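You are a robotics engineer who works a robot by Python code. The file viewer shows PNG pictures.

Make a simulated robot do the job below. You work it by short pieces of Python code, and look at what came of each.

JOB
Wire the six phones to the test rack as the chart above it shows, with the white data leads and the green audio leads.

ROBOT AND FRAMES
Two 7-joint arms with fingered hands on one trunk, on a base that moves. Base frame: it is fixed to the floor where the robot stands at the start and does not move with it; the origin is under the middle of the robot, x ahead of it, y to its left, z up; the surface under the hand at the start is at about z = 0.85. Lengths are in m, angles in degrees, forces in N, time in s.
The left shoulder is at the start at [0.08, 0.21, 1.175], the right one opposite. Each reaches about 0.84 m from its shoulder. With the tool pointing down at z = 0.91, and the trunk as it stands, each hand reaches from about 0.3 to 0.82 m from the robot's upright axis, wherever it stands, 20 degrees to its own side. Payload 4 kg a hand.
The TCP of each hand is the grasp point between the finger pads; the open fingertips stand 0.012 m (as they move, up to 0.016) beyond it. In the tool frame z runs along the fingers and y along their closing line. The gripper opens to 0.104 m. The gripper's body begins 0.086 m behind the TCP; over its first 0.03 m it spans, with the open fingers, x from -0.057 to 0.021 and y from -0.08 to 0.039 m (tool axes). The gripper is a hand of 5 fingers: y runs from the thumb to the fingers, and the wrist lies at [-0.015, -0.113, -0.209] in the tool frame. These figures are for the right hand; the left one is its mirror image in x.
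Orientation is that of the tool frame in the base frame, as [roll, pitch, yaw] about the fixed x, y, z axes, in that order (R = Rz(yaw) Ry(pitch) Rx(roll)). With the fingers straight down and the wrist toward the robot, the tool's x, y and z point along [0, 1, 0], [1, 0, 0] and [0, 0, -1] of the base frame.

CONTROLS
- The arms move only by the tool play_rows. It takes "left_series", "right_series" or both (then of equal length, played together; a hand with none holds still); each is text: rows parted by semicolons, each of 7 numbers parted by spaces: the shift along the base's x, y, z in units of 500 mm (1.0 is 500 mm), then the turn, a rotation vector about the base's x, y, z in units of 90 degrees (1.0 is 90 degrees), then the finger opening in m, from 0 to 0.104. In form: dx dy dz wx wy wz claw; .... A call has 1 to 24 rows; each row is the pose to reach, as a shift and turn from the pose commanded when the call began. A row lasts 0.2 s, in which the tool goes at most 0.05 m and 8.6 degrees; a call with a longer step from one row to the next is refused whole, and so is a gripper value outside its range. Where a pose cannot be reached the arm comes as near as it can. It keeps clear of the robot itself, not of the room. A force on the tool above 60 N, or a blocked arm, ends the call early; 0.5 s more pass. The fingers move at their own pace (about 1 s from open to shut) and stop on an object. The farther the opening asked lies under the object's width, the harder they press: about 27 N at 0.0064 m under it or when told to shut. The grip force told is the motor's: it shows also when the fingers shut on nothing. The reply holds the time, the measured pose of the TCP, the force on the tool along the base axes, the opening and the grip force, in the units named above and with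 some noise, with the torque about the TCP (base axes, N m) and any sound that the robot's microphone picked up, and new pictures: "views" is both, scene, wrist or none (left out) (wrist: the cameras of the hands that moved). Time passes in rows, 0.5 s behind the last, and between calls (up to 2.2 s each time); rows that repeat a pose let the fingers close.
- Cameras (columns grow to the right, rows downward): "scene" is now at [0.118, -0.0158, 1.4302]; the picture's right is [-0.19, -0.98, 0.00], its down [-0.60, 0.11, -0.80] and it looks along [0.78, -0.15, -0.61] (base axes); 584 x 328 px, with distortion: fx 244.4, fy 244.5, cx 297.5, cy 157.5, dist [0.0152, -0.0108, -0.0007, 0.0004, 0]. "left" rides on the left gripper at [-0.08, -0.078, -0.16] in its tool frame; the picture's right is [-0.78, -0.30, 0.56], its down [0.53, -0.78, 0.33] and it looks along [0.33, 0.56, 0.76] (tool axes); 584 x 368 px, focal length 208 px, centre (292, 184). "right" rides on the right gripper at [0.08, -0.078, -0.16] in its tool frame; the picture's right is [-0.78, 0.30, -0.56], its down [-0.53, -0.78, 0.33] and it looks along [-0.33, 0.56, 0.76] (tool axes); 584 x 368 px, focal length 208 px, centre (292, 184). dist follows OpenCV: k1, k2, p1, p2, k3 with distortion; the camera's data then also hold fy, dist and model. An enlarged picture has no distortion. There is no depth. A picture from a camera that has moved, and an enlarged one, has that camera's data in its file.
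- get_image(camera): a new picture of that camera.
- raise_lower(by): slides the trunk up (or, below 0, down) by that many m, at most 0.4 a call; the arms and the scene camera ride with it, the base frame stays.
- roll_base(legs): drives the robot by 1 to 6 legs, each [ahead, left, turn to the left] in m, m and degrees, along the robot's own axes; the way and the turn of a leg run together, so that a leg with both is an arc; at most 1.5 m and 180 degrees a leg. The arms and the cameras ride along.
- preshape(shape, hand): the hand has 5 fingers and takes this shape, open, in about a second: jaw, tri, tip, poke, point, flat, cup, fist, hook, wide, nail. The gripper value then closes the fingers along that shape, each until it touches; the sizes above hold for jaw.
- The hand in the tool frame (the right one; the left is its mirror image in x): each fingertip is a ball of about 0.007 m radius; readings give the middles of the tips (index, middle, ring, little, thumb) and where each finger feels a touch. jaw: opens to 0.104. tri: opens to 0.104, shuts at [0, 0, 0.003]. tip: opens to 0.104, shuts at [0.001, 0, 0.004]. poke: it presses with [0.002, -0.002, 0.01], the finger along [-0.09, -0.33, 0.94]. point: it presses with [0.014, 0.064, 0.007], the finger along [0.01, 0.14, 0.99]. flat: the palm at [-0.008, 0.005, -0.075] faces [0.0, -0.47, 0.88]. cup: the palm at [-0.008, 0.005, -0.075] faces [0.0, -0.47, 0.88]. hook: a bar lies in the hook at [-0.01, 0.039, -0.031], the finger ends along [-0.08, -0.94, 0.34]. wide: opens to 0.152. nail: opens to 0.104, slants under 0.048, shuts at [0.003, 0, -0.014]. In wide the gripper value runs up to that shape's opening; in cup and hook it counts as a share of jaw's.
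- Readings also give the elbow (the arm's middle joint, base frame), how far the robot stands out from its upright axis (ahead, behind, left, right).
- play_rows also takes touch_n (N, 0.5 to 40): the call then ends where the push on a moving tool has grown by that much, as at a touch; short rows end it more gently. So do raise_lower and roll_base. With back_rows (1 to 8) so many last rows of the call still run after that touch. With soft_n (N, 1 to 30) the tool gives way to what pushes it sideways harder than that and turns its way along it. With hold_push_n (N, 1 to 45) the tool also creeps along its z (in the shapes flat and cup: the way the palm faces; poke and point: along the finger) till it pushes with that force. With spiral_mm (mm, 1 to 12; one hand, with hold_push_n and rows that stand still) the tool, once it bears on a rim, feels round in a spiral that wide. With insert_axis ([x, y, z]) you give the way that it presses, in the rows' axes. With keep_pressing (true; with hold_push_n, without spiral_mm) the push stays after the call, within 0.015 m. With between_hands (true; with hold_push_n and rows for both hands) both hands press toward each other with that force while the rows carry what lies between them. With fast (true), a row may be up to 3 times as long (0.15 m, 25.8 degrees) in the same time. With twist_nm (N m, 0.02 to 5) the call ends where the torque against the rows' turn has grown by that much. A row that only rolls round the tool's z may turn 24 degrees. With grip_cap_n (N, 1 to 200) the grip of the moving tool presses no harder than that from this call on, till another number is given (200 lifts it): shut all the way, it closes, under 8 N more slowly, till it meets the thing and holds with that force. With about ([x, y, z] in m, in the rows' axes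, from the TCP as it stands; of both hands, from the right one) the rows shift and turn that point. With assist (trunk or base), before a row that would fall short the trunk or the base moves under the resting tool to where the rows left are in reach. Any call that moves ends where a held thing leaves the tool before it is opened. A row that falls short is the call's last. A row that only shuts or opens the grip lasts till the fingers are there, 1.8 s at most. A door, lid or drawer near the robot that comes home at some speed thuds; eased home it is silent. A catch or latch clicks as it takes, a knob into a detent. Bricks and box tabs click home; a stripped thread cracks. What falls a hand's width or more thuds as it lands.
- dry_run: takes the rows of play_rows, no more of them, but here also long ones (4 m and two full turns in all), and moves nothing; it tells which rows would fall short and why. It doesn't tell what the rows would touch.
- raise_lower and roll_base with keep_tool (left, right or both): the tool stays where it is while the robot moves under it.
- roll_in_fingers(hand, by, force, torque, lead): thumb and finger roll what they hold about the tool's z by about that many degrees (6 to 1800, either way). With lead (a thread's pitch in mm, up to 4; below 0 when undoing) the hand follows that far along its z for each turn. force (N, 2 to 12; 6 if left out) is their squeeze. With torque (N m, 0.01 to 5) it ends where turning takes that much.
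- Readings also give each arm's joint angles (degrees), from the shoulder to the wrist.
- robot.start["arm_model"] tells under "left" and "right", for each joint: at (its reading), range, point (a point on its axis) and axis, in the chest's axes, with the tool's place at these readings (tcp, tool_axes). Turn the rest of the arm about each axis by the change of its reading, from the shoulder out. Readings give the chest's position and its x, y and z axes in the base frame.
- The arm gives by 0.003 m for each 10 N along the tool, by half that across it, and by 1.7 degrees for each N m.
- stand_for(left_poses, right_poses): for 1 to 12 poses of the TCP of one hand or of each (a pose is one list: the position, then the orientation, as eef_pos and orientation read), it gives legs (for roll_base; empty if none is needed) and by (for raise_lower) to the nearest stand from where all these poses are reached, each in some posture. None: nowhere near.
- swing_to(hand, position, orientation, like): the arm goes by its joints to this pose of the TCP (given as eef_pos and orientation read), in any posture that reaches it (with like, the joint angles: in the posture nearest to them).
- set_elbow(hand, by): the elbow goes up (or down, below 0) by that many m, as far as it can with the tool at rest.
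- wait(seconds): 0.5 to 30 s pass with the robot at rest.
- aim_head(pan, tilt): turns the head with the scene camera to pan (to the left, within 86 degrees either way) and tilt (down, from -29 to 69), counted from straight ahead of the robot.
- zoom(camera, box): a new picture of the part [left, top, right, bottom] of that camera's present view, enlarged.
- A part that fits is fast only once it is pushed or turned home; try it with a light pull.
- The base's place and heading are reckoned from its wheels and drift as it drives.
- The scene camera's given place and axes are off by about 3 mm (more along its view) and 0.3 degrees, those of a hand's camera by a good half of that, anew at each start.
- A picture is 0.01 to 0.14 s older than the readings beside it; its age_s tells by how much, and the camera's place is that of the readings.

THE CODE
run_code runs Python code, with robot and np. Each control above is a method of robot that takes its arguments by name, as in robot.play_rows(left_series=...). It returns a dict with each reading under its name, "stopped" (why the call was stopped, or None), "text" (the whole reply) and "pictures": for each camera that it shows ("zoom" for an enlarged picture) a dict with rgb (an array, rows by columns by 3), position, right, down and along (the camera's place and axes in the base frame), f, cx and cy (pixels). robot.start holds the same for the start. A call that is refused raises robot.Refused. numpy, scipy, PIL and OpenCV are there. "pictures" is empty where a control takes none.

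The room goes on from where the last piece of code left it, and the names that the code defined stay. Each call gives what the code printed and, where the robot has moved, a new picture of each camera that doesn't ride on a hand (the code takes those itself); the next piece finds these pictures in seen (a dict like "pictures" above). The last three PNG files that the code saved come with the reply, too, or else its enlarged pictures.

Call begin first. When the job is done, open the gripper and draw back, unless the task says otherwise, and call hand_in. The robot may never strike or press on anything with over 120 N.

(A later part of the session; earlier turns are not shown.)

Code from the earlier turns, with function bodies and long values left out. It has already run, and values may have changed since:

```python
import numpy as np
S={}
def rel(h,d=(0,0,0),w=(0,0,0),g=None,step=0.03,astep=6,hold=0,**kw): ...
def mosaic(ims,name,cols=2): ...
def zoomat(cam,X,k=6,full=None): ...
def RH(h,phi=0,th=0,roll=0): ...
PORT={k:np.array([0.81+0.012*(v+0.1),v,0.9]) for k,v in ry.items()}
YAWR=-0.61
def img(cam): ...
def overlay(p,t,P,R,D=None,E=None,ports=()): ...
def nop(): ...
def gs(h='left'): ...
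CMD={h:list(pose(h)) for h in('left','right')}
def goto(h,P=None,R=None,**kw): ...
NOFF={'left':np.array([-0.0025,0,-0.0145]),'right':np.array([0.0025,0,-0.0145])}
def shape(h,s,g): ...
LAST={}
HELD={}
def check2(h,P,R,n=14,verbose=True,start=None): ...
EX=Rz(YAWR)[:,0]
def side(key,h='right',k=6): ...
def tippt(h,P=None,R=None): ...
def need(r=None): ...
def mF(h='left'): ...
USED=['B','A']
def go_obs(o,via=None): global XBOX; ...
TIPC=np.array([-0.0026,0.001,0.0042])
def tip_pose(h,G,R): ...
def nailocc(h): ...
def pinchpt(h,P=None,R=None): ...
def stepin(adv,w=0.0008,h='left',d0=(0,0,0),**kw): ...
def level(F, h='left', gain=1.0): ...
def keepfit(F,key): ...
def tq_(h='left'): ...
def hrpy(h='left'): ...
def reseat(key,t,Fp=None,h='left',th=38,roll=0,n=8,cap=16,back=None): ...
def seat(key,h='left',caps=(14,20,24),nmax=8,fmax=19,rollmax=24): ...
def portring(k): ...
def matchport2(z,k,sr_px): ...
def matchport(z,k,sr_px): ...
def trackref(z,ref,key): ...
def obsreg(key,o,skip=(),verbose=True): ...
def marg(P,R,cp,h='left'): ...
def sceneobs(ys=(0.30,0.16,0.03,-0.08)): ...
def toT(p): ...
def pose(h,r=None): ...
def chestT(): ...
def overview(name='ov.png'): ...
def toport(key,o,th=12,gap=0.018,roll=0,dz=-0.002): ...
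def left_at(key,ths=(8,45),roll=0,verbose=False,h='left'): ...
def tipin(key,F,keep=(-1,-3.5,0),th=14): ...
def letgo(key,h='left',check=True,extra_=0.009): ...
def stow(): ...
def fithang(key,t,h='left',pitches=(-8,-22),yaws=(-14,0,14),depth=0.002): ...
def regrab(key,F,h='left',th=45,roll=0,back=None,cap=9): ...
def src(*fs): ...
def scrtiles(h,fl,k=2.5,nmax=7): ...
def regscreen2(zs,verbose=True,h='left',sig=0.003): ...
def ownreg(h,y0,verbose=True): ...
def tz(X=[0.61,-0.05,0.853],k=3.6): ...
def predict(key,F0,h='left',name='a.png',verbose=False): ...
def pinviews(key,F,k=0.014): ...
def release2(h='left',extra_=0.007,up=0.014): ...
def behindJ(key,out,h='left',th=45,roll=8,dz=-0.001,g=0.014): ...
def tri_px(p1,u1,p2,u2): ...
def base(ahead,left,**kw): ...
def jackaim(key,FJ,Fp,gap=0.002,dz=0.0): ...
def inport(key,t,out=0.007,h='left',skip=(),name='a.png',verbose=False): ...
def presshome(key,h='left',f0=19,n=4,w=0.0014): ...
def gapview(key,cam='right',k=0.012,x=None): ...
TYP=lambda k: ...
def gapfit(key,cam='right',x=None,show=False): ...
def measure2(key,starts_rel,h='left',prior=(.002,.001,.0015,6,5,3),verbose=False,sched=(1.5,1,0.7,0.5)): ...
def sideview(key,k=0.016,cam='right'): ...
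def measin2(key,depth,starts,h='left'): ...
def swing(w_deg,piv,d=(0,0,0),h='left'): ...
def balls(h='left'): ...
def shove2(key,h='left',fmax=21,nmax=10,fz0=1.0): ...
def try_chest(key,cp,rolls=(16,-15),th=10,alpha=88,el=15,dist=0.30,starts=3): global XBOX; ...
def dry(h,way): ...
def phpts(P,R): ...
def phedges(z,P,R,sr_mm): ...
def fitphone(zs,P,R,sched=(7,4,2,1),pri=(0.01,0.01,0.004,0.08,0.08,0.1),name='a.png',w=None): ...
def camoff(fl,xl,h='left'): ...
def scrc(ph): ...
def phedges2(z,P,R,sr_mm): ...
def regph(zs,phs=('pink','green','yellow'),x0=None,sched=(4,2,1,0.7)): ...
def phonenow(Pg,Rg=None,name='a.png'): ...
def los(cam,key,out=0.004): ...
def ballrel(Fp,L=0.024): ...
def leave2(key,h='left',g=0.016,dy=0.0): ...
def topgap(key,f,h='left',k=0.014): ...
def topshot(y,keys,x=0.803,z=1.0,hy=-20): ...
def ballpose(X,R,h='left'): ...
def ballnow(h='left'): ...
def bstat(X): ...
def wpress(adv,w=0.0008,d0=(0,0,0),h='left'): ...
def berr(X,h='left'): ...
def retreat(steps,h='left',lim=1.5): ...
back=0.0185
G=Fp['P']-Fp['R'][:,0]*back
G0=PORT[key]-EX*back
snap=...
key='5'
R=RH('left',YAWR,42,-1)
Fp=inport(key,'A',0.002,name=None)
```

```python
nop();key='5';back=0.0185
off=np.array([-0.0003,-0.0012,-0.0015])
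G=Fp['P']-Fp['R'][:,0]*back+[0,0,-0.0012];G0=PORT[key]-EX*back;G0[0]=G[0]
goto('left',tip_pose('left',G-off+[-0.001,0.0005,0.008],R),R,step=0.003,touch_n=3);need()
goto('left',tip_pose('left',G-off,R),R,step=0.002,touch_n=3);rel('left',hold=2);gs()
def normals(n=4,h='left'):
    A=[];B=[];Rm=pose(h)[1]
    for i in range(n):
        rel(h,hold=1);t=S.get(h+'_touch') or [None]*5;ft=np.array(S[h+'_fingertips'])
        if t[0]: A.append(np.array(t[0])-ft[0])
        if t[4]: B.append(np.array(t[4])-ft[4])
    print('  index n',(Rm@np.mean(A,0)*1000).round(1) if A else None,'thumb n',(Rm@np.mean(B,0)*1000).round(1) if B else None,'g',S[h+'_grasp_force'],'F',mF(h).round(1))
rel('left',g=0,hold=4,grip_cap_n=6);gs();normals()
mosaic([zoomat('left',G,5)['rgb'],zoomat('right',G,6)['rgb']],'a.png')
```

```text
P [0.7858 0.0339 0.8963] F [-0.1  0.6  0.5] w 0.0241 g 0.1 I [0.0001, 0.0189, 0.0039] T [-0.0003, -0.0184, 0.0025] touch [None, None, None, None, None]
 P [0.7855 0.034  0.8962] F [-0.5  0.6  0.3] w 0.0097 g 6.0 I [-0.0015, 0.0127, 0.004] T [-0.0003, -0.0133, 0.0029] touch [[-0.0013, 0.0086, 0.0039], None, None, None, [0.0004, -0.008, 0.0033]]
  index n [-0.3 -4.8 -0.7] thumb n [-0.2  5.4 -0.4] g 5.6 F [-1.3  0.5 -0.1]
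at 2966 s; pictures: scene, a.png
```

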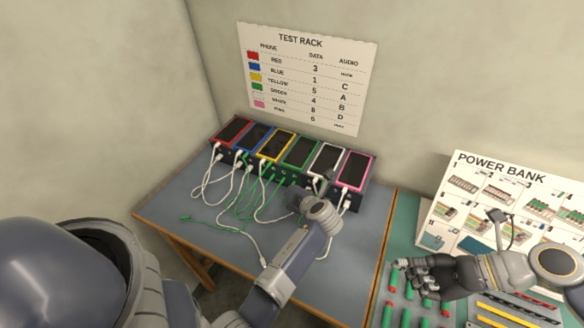

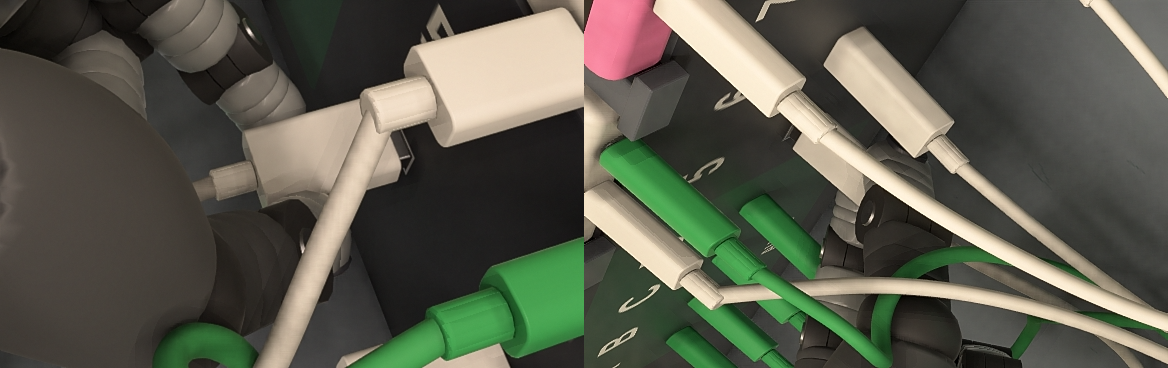

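```python
nop();key='5'
rel('left',g=0.019,hold=2);rel('left',(0,0,-0.001),hold=1);rel('left',g=0,hold=4,grip_cap_n=14);normals(3)
rel('left',(0.0005,0.0007,0.0028),step=0.001,hold=2);normals(3)
Fp=inport(key,'A',0.002,name=None)
mosaic([overlay(p,'A',Fp['P'],Fp['R'],Fp['D'],e) for p,e in zip(Fp['views'],Fp['E'])],'a.png')
```

```text
index n [-1.3 -1.3  5. ] thumb n None g 6.5 F [-0.7  0.9  0.1]
  index n [-7.   7.8 12.1] thumb n None g 13.9 F [-1.1  0.3 -2.3]
reg [-0.6 -2.5 -1.5 -0.3  1.1 -1.4] 7:0.03 greenC:0.04 greenJ:0.07
  inport 5: face-port mm [ 1.32  1.67 -0.8 ] rpy [-2.5 -5.1 -3.9] n [31, 39] [37, 36, 30] off [-0.7 -2.5 -3.2]
at 2976 s; pictures: scene, a.png
```

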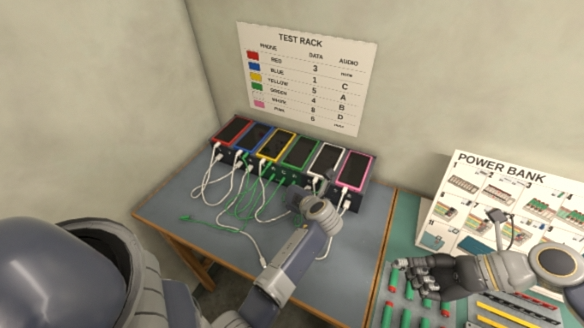

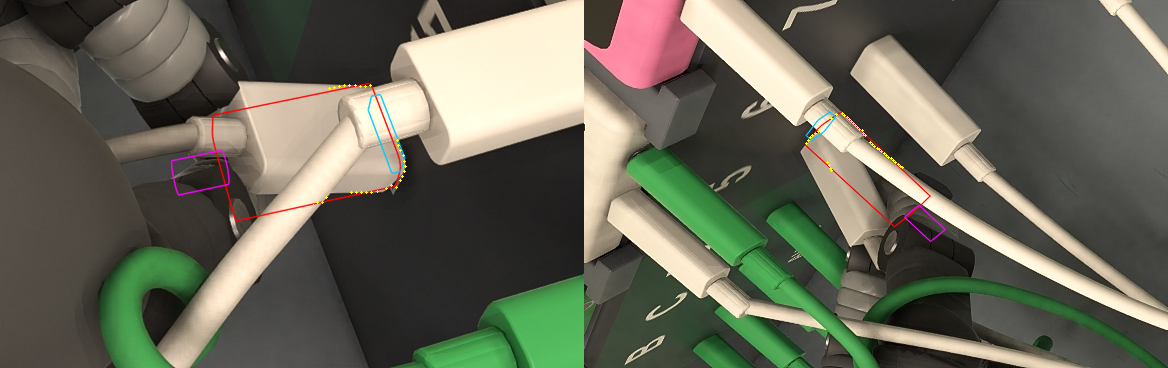

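```python
nop();key='5'
rel('left',(0,-0.0005,-0.004),step=0.001,hold=2);gs();i0=zoomat('right',G,6)['rgb']
rel('left',g=0.012,hold=2);rel('left',g=0.025,hold=3);gs();i1=zoomat('right',G,6)['rgb']
rel('left',(-0.002,0.001,0.016),step=0.002,touch_n=2.5);rel('left',hold=2);gs()
Fp=inport(key,'A',0.003,name=None)
mosaic([overlay(p,'A',Fp['P'],Fp['R'],Fp['D'],e) for p,e in zip(Fp['views'],Fp['E'])]+[i0,i1],'a.png')
```

```text
P [0.7846 0.0344 0.8937] F [-2.8  1.  -2.5] w 0.0025 g 14.1 I [-0.002, 0.0029, 0.0028] T [0.0037, -0.0021, -0.0006] touch [None, None, None, None, None]
 P [0.785  0.0335 0.8925] F [-0.4  0.5 -0.2] w 0.0227 g 0.1 I [-0.0005, 0.0188, 0.0043] T [0.0001, -0.0202, 0.0042] touch [None, None, None, None, None]
 P [0.7841 0.0344 0.9102] F [ 0.1  0.6 -0.4] w 0.0262 g 0.0 I [-0.0005, 0.0188, 0.0043] T [-0.0001, -0.0207, 0.0036] touch [None, None, None, None, None]
reg [-0.5 -2.4 -2.  -0.9  0.8 -0.6] 7:0.01 greenC:0.04 greenJ:0.05
  inport 5: face-port mm [-1.25 -0.45  0.49] rpy [2.  2.4 0.5] n [78, 54] [101, 99, 99] off [ 0.1 -2.7 -3. ]
at 2986 s; pictures: scene, a.png
```

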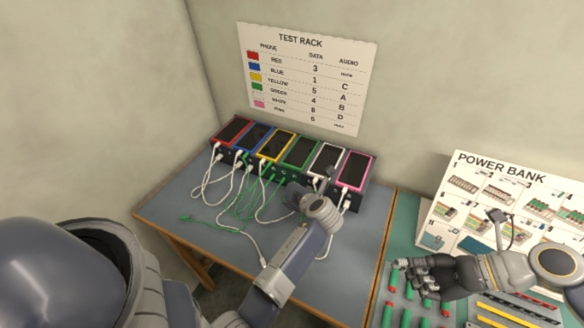

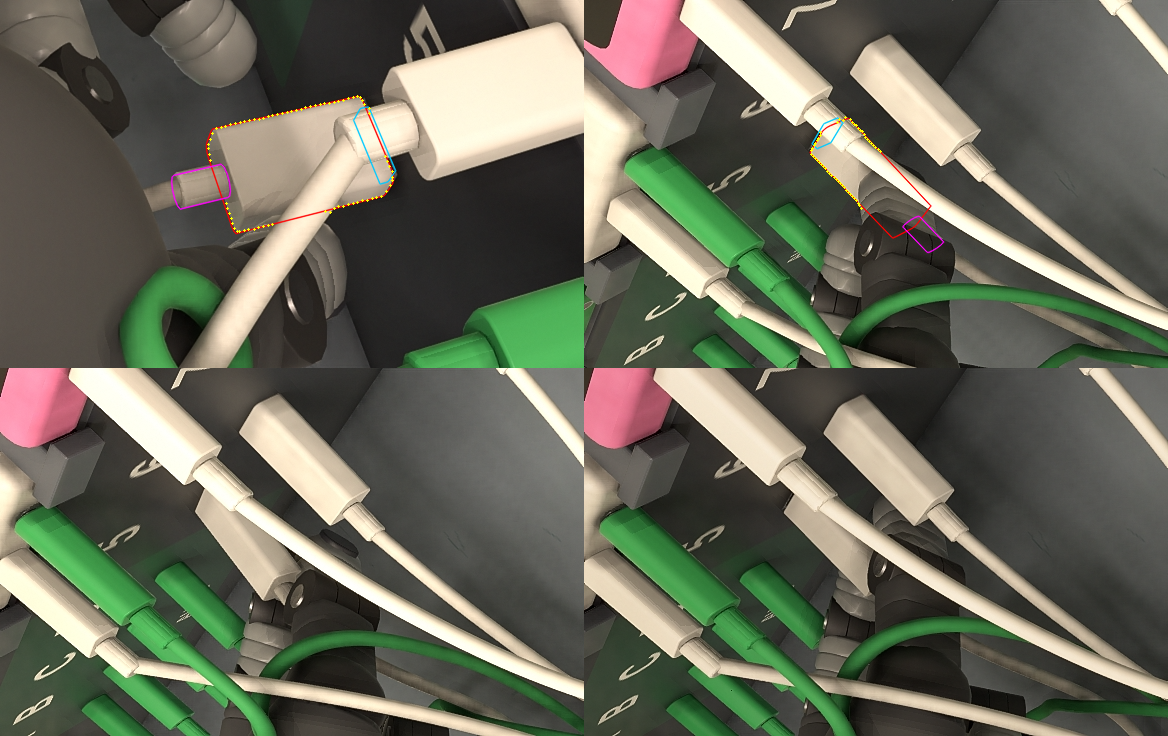

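```python
nop();key='5'
P0=np.array([0.7866,0.0343,0.9008])
goto('left',P0+[-0.001,0,0.005],R,step=0.002);goto('left',P0,R,step=0.001,hold=2);gs()
rel('left',g=0.019,hold=2);rel('left',g=0,hold=4,grip_cap_n=5);normals(3);gs()
for cap in(9,13):
    if S['left_grip_width']<0.005: break
    rel('left',g=0,hold=2,grip_cap_n=cap);normals(3)
gs();mosaic([zoomat('left',G,5)['rgb'],zoomat('right',G,6)['rgb']],'a.png')
```

```text
P [0.7864 0.0352 0.9   ] F [-0.6  0.8 -0.4] w 0.0257 g 0.1 I [-0.0005, 0.0188, 0.0043] T [0.0003, -0.0214, 0.0026] touch [None, None, None, None, None]
  index n [-0.4 -5.7  0.6] thumb n [-0.   5.7  0.5] g 5.0 F [-1.8  0.1  0.1]
 P [0.7861 0.0351 0.9   ] F [-1.8  0.1  0.1] w 0.0144 g 5.0 I [-0.0008, 0.0135, 0.0042] T [0.0003, -0.0136, 0.0033] touch [[-0.001, 0.0084, 0.0037], None, None, None, [0.0001, -0.0082, 0.0027]]
  index n [ 0.1 -4.4  0.5] thumb n [-0.6  6.2  0.6] g 9.0 F [-0.5  0.4 -0.2]
  index n [-0.1 -4.2  0.3] thumb n [ 0.8  4.6 -1.5] g 12.9 F [-1.1  0.6  0.2]
 P [0.7862 0.0352 0.9   ] F [-1.1  0.6  0.2] w 0.0122 g 12.9 I [-0.0008, 0.0123, 0.0042] T [0.0, -0.0126, 0.0013] touch [[-0.0011, 0.0084, 0.0042], None, None, None, [0.0003, -0.0082, 0.0029]]
at 2997 s; pictures: scene, a.png
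```

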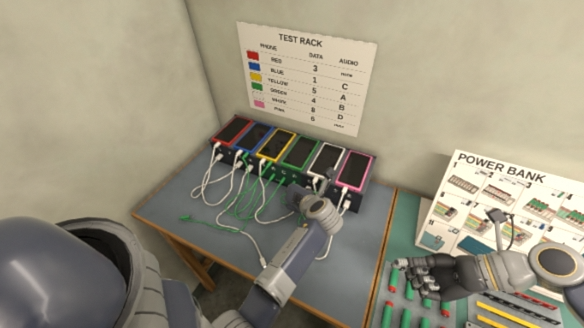

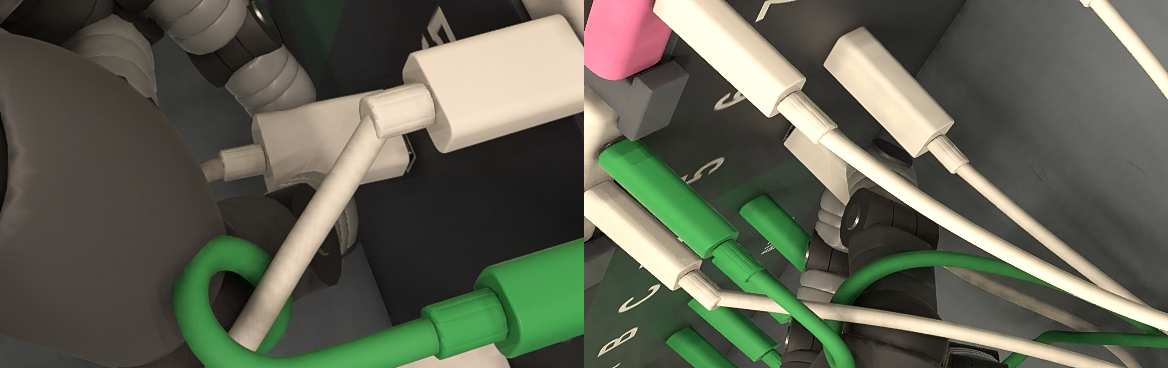

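```python
nop();key='5';snap=False
for i,cap in enumerate((16,19,22,24,24,24)):
    r=stepin(0.002,w=0.0005,d0=(0,-0.0002,-0.0003) if i==0 else (0,0,0),grip_cap_n=cap);snap|=bool(r.get('heard'))
    if -mF('left')[0]>(11 if snap else 16) or r['stopped'] or np.abs(mF('left')[1:]).max()>4 or S['left_grip_width']<0.005: break
gs();print(snap);Fp=inport(key,'A',0.0005,name=None)
mosaic([overlay(p,'A',Fp['P'],Fp['R'],Fp['D'],e) for p,e in zip(Fp['views'],Fp['E'])]+[zoomat('left',PORT[key]-EX*0.01,6)['rgb']],'a.png')
```

```text
F [-2.7 -1.1  5.5] g 6.7 T [0.0013, -0.0124, 0.0028]  stopped in row 7 (left hand): the held thing left the tool; the commanded pose is now the measured one
 P [0.7886 0.0327 0.9069] F [-2.7 -1.1  5.5] w 0.0002 g 6.7 I [-0.0014, 0.0007, 0.0022] T [0.0013, -0.0124, 0.0028] touch [[0.0035, 0.001, 0.009], None, None, None, None]
False
reg [-1.4 -1.7 -0.8  0.1  1.3 -1.3] 7:0.03 greenC:0.03 greenJ:0.05
  inport 5: face-port mm [ 0.75 -0.71  0.6 ] rpy [ -3.9 -16.7  -0.1] n [27, 42] [45, 44, 36] off [-1.6 -1.7 -0.8]
at 3001 s; pictures: scene, a.png
```

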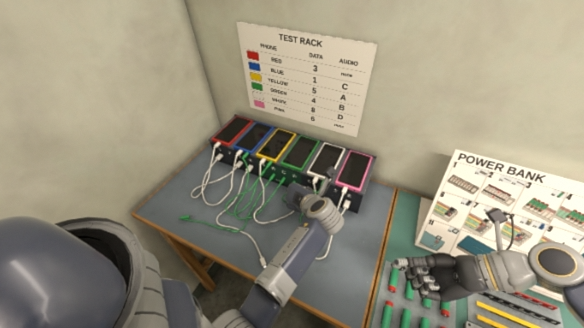

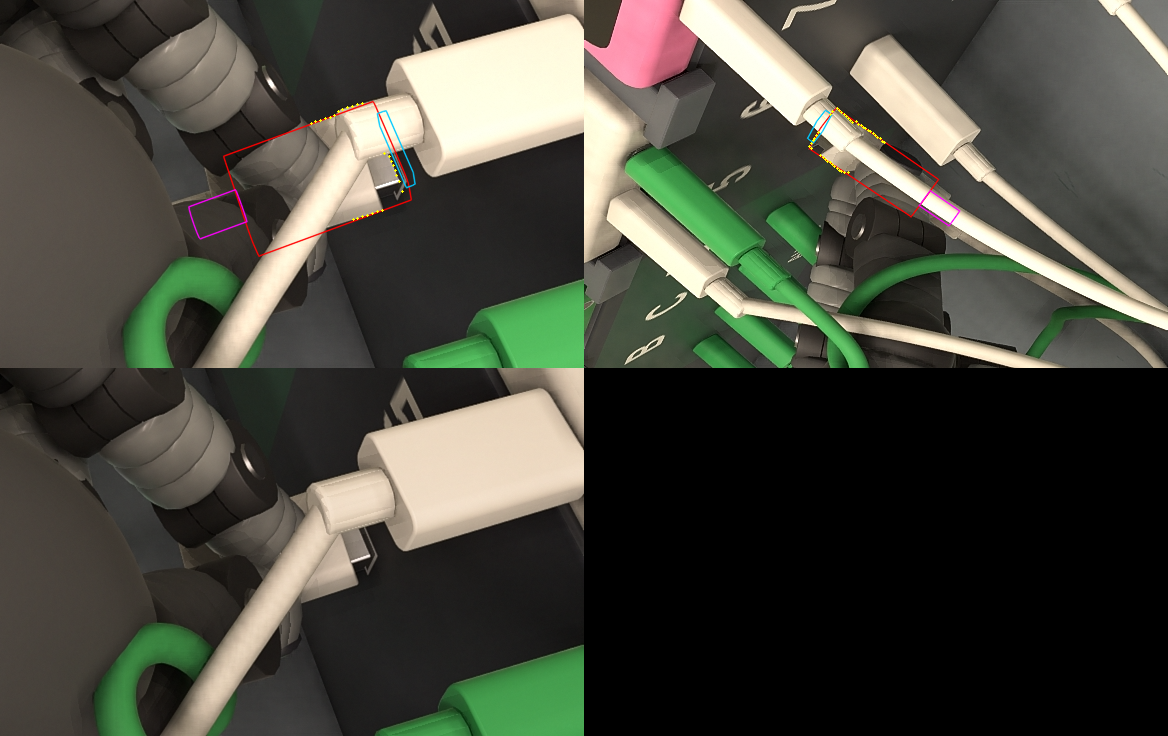

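```python
nop();key='5'
rel('left',(0,0.001,0.008),step=0.002,hold=2);gs();rel('left',(-0.002,0.002,0.003),g=0.008,hold=2);gs()
ok=retreat([(-0.002,0.010,0.008),(-0.004,0.018,0.012),(-0.008,0.015,0.025)]);print(ok)
Fp=inport(key,'A',0.003,name=None)
mosaic([overlay(p,'A',Fp['P'],Fp['R'],Fp['D'],e) for p,e in zip(Fp['views'],Fp['E'])]+[img('left')['rgb'],zoomat('right',G+[-0.01,0,0.02],3)['rgb']],'a.png')
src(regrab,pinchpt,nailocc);print(NOFF)
```

```text
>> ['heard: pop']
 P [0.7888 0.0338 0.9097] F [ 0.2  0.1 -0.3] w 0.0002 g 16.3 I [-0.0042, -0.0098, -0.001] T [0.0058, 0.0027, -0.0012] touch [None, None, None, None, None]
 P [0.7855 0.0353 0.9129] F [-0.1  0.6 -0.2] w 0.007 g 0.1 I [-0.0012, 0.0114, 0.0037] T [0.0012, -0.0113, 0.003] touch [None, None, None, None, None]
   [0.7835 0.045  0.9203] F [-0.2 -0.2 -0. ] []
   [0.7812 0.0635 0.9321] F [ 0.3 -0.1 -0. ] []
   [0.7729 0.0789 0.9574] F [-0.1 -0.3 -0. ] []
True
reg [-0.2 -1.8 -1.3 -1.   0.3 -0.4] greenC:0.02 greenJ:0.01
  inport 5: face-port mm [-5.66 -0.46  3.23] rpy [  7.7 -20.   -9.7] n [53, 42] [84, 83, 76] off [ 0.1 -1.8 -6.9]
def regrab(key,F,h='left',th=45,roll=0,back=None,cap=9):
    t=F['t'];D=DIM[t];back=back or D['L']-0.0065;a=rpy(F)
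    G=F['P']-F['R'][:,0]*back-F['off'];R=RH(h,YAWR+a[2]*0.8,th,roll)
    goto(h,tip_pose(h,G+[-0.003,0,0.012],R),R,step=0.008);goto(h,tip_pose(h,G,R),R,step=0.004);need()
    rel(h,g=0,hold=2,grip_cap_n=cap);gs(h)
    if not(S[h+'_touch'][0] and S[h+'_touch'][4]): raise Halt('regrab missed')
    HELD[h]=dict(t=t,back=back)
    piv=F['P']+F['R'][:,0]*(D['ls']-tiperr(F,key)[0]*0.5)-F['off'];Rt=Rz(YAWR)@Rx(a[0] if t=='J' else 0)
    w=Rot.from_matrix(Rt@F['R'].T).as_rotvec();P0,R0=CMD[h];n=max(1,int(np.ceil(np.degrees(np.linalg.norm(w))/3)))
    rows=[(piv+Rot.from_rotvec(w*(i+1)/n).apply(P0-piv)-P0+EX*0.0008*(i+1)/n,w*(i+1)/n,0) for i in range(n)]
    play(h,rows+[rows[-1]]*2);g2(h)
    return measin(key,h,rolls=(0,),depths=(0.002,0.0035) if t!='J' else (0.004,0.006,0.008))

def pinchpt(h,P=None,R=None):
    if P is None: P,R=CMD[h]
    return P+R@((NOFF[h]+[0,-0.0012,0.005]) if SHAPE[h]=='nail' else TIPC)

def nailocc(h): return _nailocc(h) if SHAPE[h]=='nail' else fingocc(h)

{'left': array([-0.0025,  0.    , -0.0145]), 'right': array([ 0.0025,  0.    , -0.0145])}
at 3015 s; pictures: scene, a.png
```

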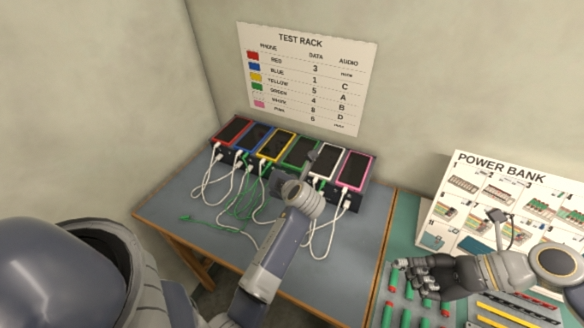

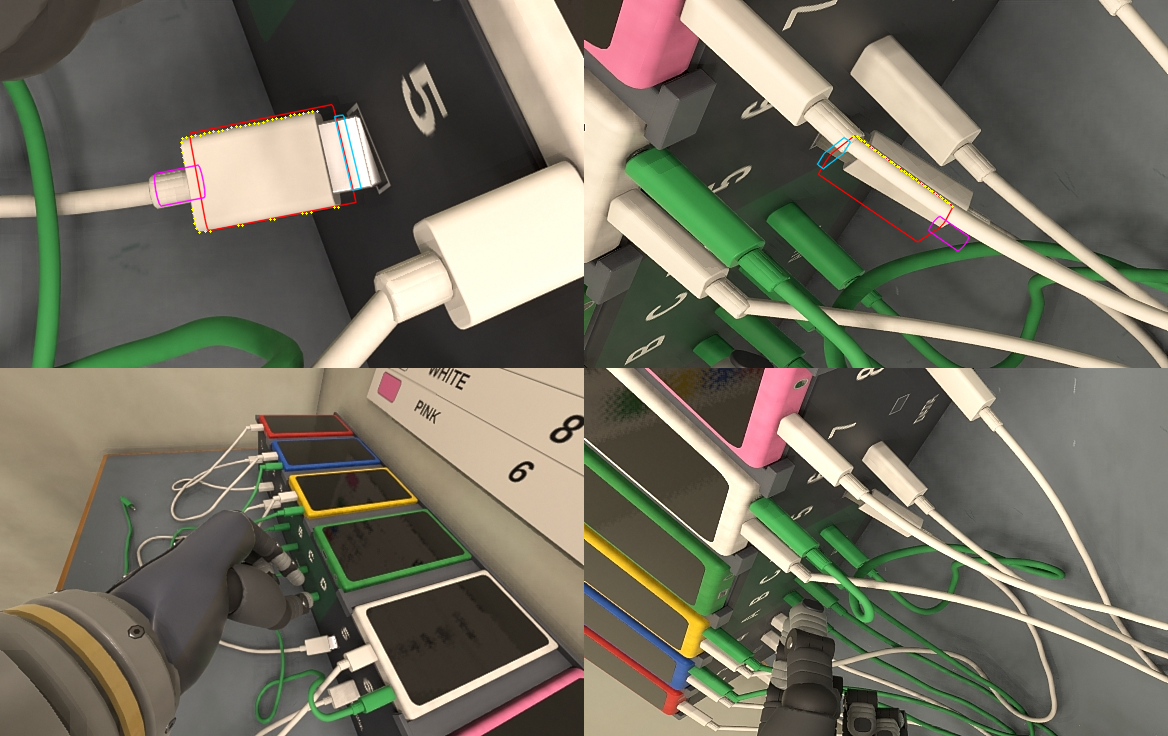

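```python
nop();key='5'
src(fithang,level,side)
ok=retreat([(-0.015,0.01,0.045)])
rel('left',g=0.02,grip_cap_n=4);shape('left','nail',0.026)
USED.remove('5')
o=try_chest('5',chestT()[0],rolls=(0,-10),th=36,starts=3,dist=0.30,el=35,alpha=85);los(o['cam'],'5')
o2=try_chest('5',chestT()[0],rolls=(0,-10),th=36,starts=3,dist=0.30,el=18,alpha=85);los(o2['cam'],'5')
```

```text
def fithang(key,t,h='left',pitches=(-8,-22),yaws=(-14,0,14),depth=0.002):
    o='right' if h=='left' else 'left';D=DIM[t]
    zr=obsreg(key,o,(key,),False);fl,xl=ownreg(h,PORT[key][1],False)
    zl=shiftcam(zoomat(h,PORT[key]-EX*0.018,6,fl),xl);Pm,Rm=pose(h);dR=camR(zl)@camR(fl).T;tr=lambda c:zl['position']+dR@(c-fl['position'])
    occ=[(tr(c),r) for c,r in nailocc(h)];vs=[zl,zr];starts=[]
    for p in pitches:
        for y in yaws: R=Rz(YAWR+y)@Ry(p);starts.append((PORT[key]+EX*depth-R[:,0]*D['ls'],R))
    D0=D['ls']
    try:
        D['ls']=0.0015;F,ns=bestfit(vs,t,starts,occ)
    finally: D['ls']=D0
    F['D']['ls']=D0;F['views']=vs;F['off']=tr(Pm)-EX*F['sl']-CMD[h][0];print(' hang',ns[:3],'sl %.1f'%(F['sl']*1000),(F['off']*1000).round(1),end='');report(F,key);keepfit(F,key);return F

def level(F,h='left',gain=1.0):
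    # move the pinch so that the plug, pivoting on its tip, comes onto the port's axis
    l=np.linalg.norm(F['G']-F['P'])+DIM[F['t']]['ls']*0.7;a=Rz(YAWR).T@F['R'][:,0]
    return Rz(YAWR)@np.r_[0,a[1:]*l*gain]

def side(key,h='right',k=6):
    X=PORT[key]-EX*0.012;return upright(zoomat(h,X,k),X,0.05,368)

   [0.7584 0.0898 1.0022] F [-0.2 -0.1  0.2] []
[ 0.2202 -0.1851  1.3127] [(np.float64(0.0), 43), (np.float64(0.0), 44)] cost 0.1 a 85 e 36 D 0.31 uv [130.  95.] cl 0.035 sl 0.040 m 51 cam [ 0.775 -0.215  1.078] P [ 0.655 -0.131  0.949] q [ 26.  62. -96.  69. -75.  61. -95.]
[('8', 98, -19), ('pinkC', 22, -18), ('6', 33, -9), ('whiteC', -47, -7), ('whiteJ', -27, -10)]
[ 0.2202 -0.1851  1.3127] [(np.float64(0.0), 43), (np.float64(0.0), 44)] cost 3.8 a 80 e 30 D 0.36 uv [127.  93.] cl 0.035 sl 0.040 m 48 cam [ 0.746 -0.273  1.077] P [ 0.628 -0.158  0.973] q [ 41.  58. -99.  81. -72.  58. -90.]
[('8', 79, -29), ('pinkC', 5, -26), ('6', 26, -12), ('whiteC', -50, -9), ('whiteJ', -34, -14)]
at 3023 s; pictures: scene
```

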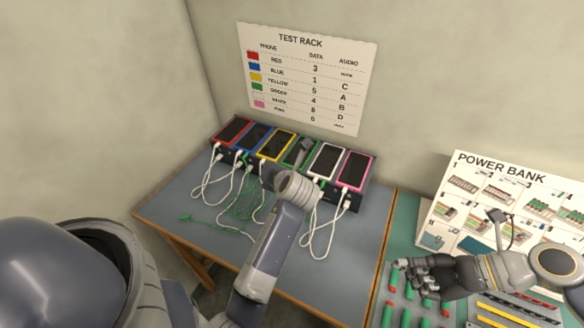

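```python
nop();key='5'
go_obs(o)
def pinch_pose(G,R,h='left'): return np.array(G)-pinchpt(h,np.zeros(3),R)
R=RH('left',-2,40,-8);G=PORT[key]+[-0.024,0,-0.008]
for d in([-0.012,0.045,0.085],[-0.004,0.03,0.045]): check2('left',pinch_pose(G+d,R),R)
goto('left',pinch_pose(G+[-0.012,0.045,0.10],R),R,step=0.012,hold=1)
goto('left',pinch_pose(G+[-0.006,0.032,0.048],R),R,step=0.004,touch_n=1.8);rel('left',hold=2);gs()
Fh=fithang(key,'A',pitches=(-14,-26),yaws=(-8,0,8))
mosaic(list(LAST['fit'])+[img('left')['rgb'],zoomat('right',G+[-0.02,0,0.02],2.6)['rgb']],'a.png')
```

```text
check2 left err 0.0000 marg 40 env 0.014 other 0.133 q [-49.  22.  55.  94. -44. -67.  97.]
check2 left err 0.0000 marg 40 env 0.006 other 0.100 q [-49.  20.  53.  87. -46. -62. 105.]
 P [0.784  0.068  0.9239] F [ 0.2 -0.1  0.2] w 0.0254 g 0.0 I [-0.0019, 0.0194, -0.0126] T [-0.0024, -0.0208, -0.015] touch [None, None, None, None, None]
reg [ 0.5  1.1  0.5 -1.9 -1.  -0.7] 7:0.07 pinkJ:0.08
reg [ 0.3 -1.7 -2.3  1.   2.3 -1.7] 5:0.10 greenC:0.01 greenJ:0.11
 hang [103, 103, 101] sl -0.3 [-0.2  0.7 -7.4]  tip-port mm [ 1.52 -0.79  0.13] rpy [  7.5 -27.4 -11.6]
at 3030 s; pictures: scene, a.png
```

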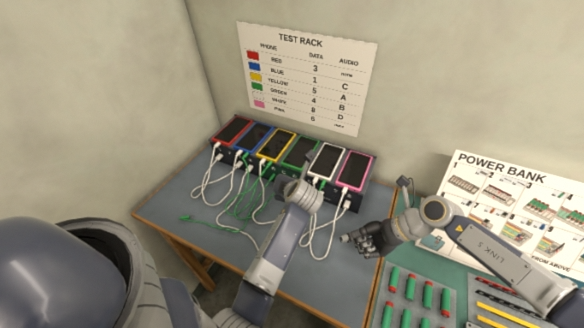

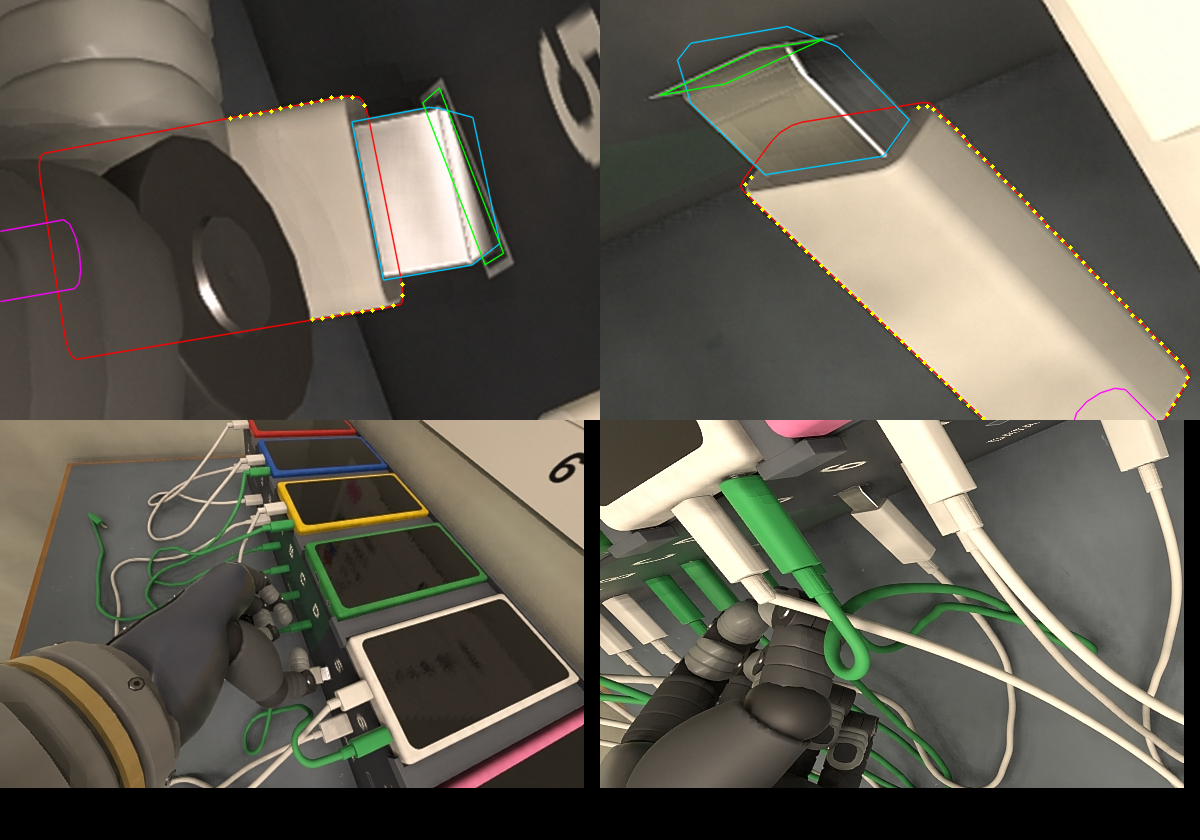

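```python
nop();key='5';back=0.0185
off=Fh['off']+CMD['left'][0]-pose('left')[0];CMD['left']=list(pose('left'));print(off)
R=RH('left',-9,40,1)
G=Fh['P']-Fh['R'][:,0]*back;print(G)
goto('left',pinch_pose(G-off+[-0.008,0.012,0.036],R),R,g=0.024,step=0.003,astep=2,touch_n=2.2);need()
goto('left',pinch_pose(G-off+[-0.004,0.001,0.020],R),R,step=0.002,touch_n=2.2);rel('left',hold=2);gs()
Fh=fithang(key,'A',pitches=(-20,-28),yaws=(-12,-6))
mosaic(list(LAST['fit'])+[zoomat('left',G+[-0.005,0,0.02],2.2)['rgb'],zoomat('right',G+[-0.01,0,0.02],3)['rgb']],'a.png')
```

```text
[ 0.0003 -0.0016 -0.0023]
[0.7879 0.0382 0.8854]
 P [0.7896 0.0405 0.8986] F [-0.3  0.2  0.1] w 0.0243 g 0.1 I [-0.0019, 0.0194, -0.0126] T [-0.0021, -0.0194, -0.0151] touch [None, None, None, None, None]
 hang [103, 103, 103] sl 0.3 [ 0.1 -1.9 -1.5]  tip-port mm [ 1.22 -0.74 -0.08] rpy [  8.  -27.6 -11.8]
at 3035 s; pictures: scene, a.png
```

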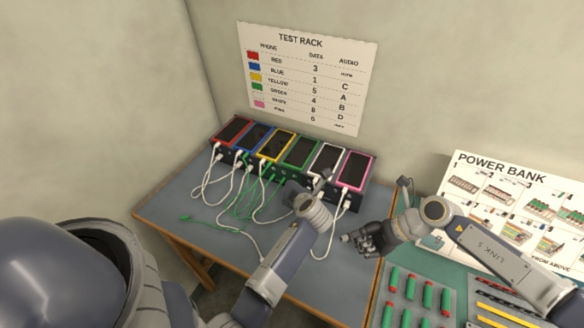

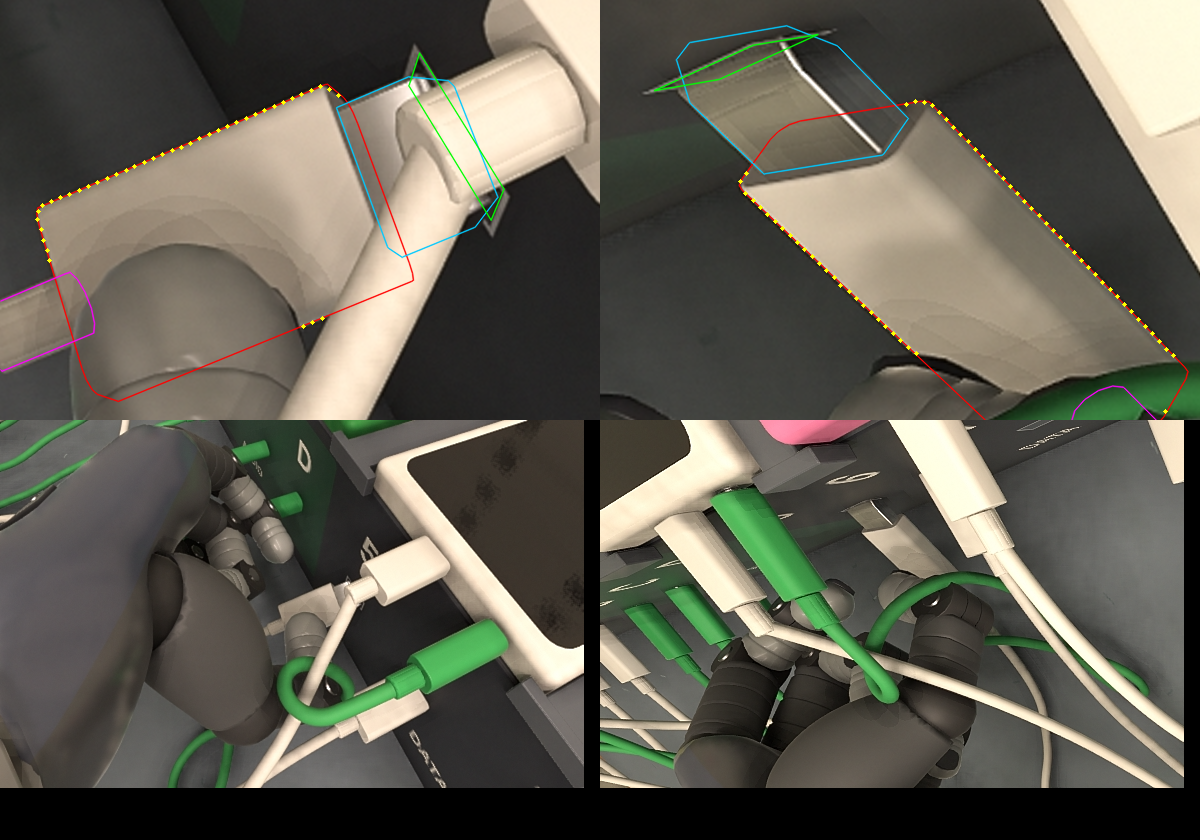

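```python
nop();key='5';back=0.0185
off=Fh['off']+CMD['left'][0]-pose('left')[0]*1.0;off=Fh['off']
G=Fh['P']-Fh['R'][:,0]*back;Gt=G+R[:,2]*0.0012
goto('left',pinch_pose(Gt-off+[-0.0015,0,0.008],R),R,step=0.002,touch_n=2.2);need()
goto('left',pinch_pose(Gt-off,R),R,step=0.001,touch_n=2.2);rel('left',hold=2);gs()
i0=[zoomat('left',G,4.5)['rgb'],zoomat('right',G,6)['rgb']]
mosaic(i0,'a.png')
```

```text
STOP stopped in row 5 (left hand): the force on the tool changed by as much as was asked; the commanded pose now lies on the row's line, as far along as the tool got
 P [0.7923 0.0395 0.8831] F [-1.  -1.1  1. ] w 0.0244 g 0.0 I [-0.0026, 0.018, -0.0133] T [-0.0021, -0.0204, -0.0151] touch [[-0.0003, 0.0444, -0.023], None, None, None, None]
at 3039 s; pictures: scene, a.png
```

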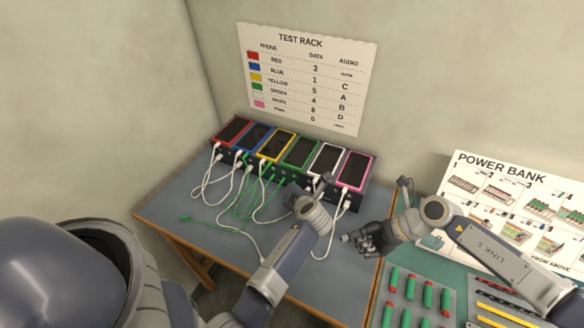

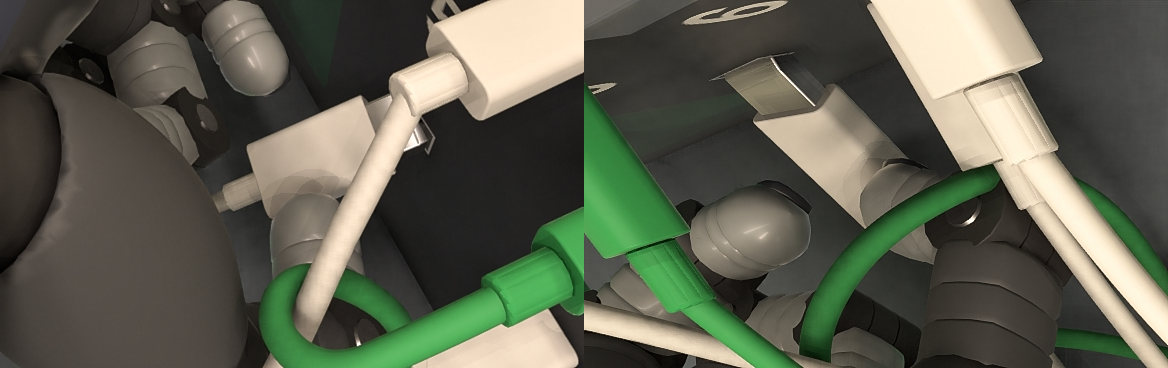

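```python
nop();key='5'
rel('left',(0,-0.0008,0),g=0.0205,hold=2);gs()
goto('left',pinch_pose(Gt-off+[0,-0.0008,0],R),R,step=0.001,touch_n=3);rel('left',hold=2);gs()
i0=[zoomat('left',G,4.5)['rgb'],zoomat('right',G,6)['rgb']]
mosaic(i0,'a.png')
```

```text
P [0.7905 0.0393 0.8828] F [-0.7 -0.1  0.7] w 0.0206 g 0.1 I [-0.0029, 0.0186, -0.0138] T [-0.0016, -0.0183, -0.0146] touch [None, None, None, None, None]
STOP stopped in row 7 (left hand): the force on the tool changed by as much as was asked; the commanded pose now lies on the row's line, as far along as the tool got
 P [0.7922 0.0397 0.8785] F [-1.  -0.6  0.8] w 0.0209 g 0.1 I [-0.0028, 0.0169, -0.0139] T [-0.0033, -0.019, -0.015] touch [[0.0003, 0.0426, -0.0235], None, None, None, None]
at 3043 s; pictures: scene, a.png
```

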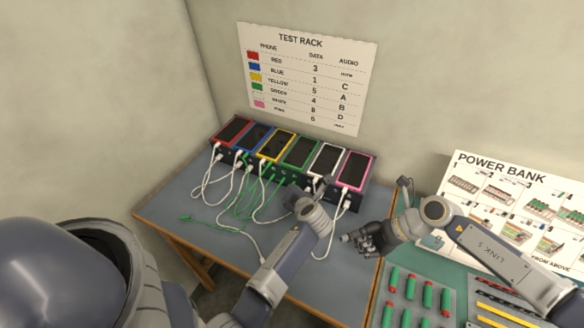

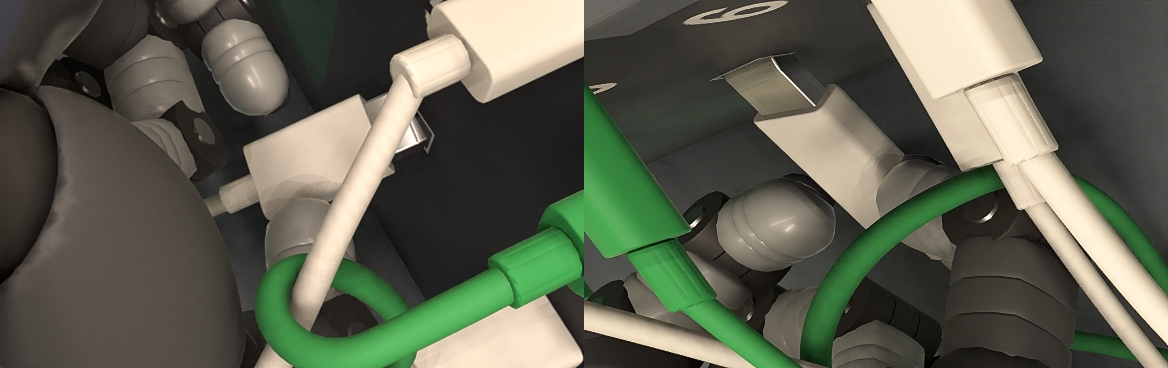

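```python
nop();key='5'
rel('left',(-0.0005,-0.0003,-0.0005),g=0.018,hold=2);rel('left',g=0,hold=5,grip_cap_n=5);gs()
i0=[zoomat('left',G,4.5)['rgb'],zoomat('right',G,6)['rgb']]
HELD['left']=dict(t='A',back=0.0185)
Fh=fithang(key,'A',pitches=(-20,-28),yaws=(-12,-6))
mosaic(i0+list(LAST['fit']),'a.png')
```

```text
P [0.7907 0.0381 0.8784] F [-0.2  0.1  0.4] w 0.0 g 4.9 I [-0.0047, 0.0067, -0.0131] T [-0.0028, -0.0041, -0.0153] touch [None, None, None, None, None]
reg [-1.7 -1.  -0.7  0.2  1.2 -1.2] 7:0.03 greenC:0.02 greenJ:0.05
 hang [62, 40, 15] sl 0.0 [-2.7 -2.2 -0.2]  tip-port mm [-1.89 -1.21  2.27] rpy [-32.  -41.6  -3.5]
at 3046 s; pictures: scene, a.png
```

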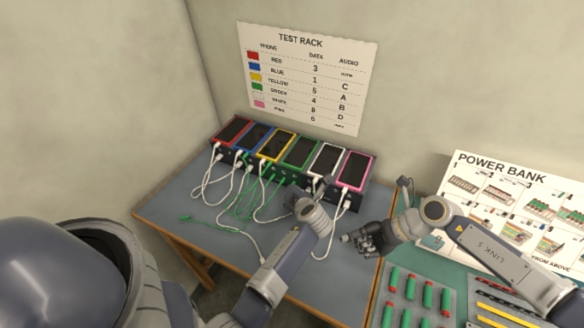

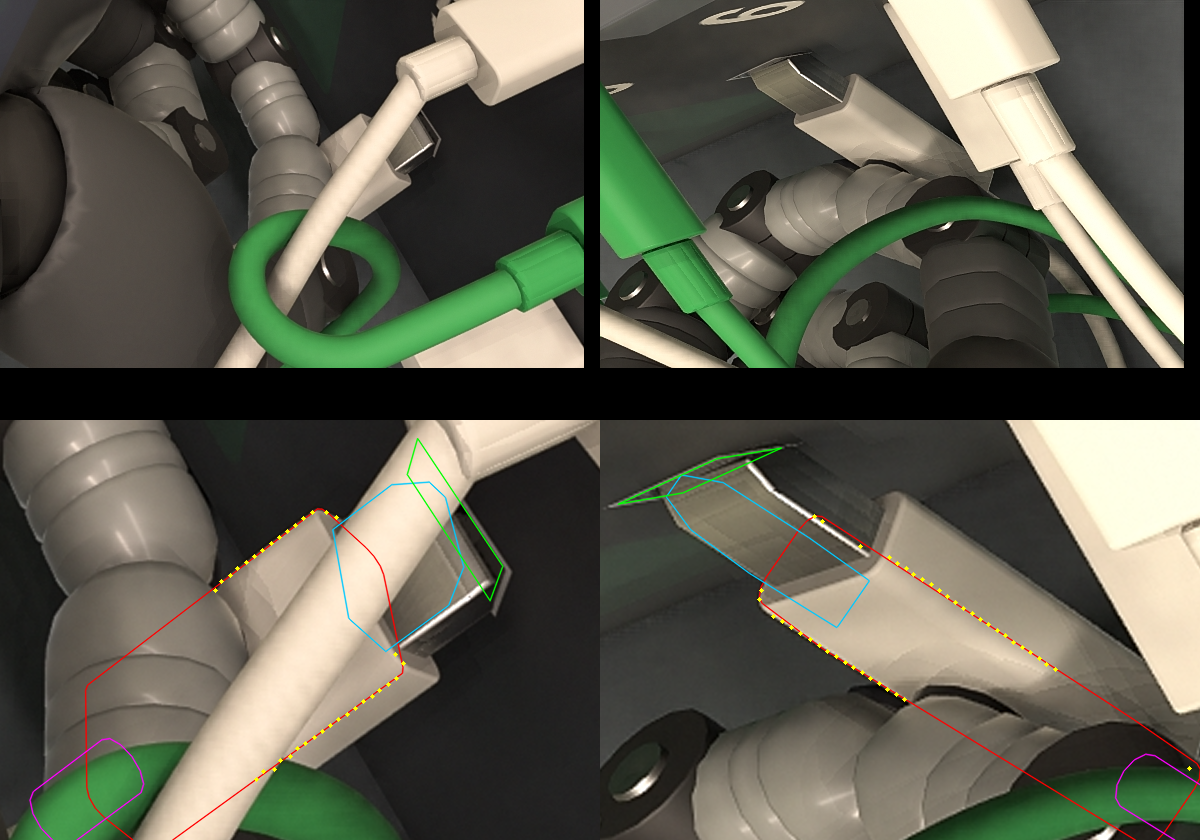

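```python
nop();key='5';HELD.pop('left',None)
rel('left',(-0.002,0,0.005),g=0.004,step=0.002,hold=2);gs();ims=[]
for d in([(-0.008,0.0,0.010)],[(-0.012,0.008,0.010)],[(-0.010,0.02,0.012)]):
    ok=retreat(d);ims.append(zoomat('right',G+[-0.02,0,0.025],2.6)['rgb'])
    if not ok: break
mosaic(ims+[zoomat('left',G+[-0.02,0,0.02],1.8)['rgb']],'a.png')
```

```text
P [0.7882 0.0398 0.8825] F [ 0.1 -0.3 -0.1] w 0.0048 g 0.0 I [-0.0043, 0.0094, -0.0137] T [-0.0033, -0.0097, -0.0146] touch [None, None, None, None, None]
   [0.7802 0.0381 0.8941] F [ 0.2  0.2 -0.2] []
   [0.7713 0.0471 0.9045] F [-0.   0.  -0.3] []
   [0.759  0.0656 0.9155] F [-0.3 -0.2 -0.1] []
at 3055 s; pictures: scene, a.png
```

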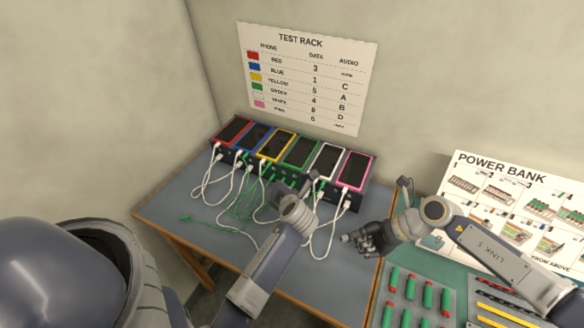

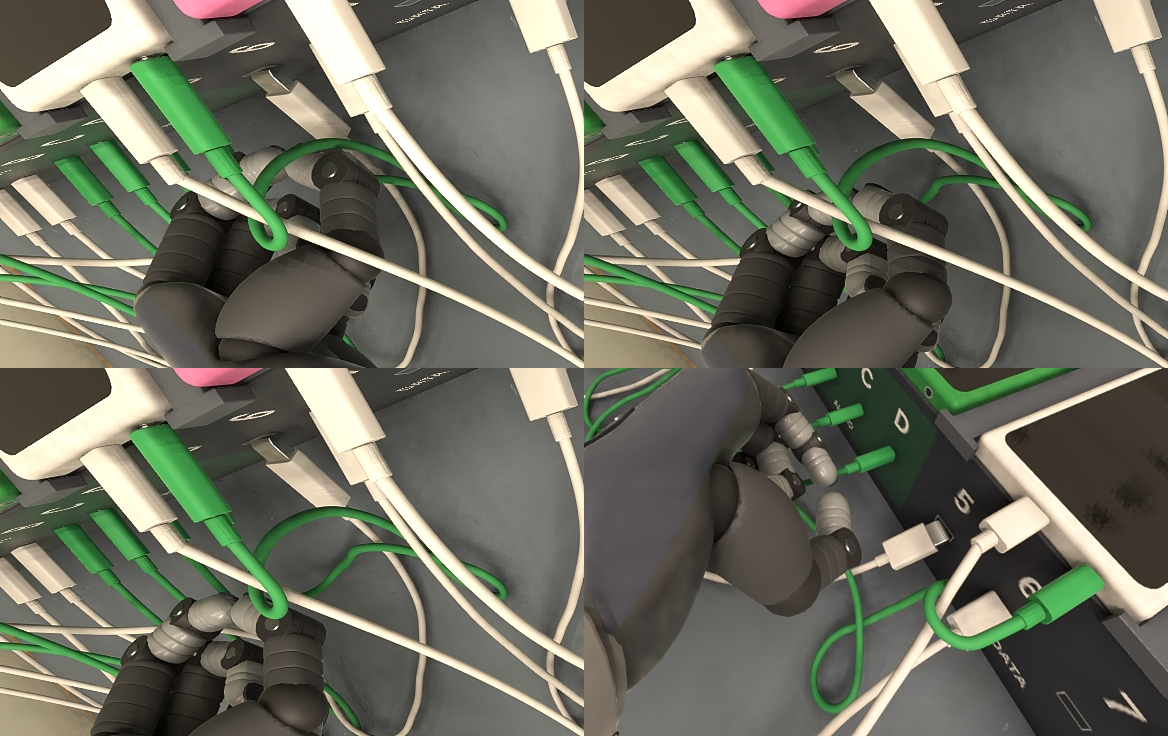

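```python
nop();key='5';back=0.0185
CMD['left']=list(pose('left'))
R=RH('left',-3,35,2);G=np.array([0.7879,0.0382,0.8854]);off=np.array([0,-0.0018,-0.0015])
goto('left',pinch_pose(G-off+[-0.012,0.012,0.036],R),R,g=0.022,step=0.003,astep=2,touch_n=2.2);need()
goto('left',pinch_pose(G-off+[-0.005,0.001,0.020],R),R,step=0.002,touch_n=2.2);rel('left',hold=2);gs()
Fh=fithang(key,'A',pitches=(-24,-34),yaws=(-12,-4))
mosaic(list(LAST['fit'])+[zoomat('left',G+[-0.005,0,0.02],2.2)['rgb'],zoomat('right',G+[-0.01,0,0.02],3)['rgb']],'a.png')
```

```text
P [0.7861 0.0431 0.8979] F [-0.4  0.5  0.5] w 0.0221 g 0.0 I [-0.0035, 0.019, -0.0123] T [-0.0022, -0.0189, -0.0145] touch [None, None, None, None, None]
reg [-1.3 -3.1 -1.6  1.2  1.4 -1.1] 7:0.04 greenC:0.17 greenJ:0.21
 hang [89, 89, 83] sl 0.0 [-1.8 -2.1 -1.4]  tip-port mm [-0.02 -1.18  0.16] rpy [ -1.1 -32.1  -9.3]
at 3061 s; pictures: scene, a.png
```

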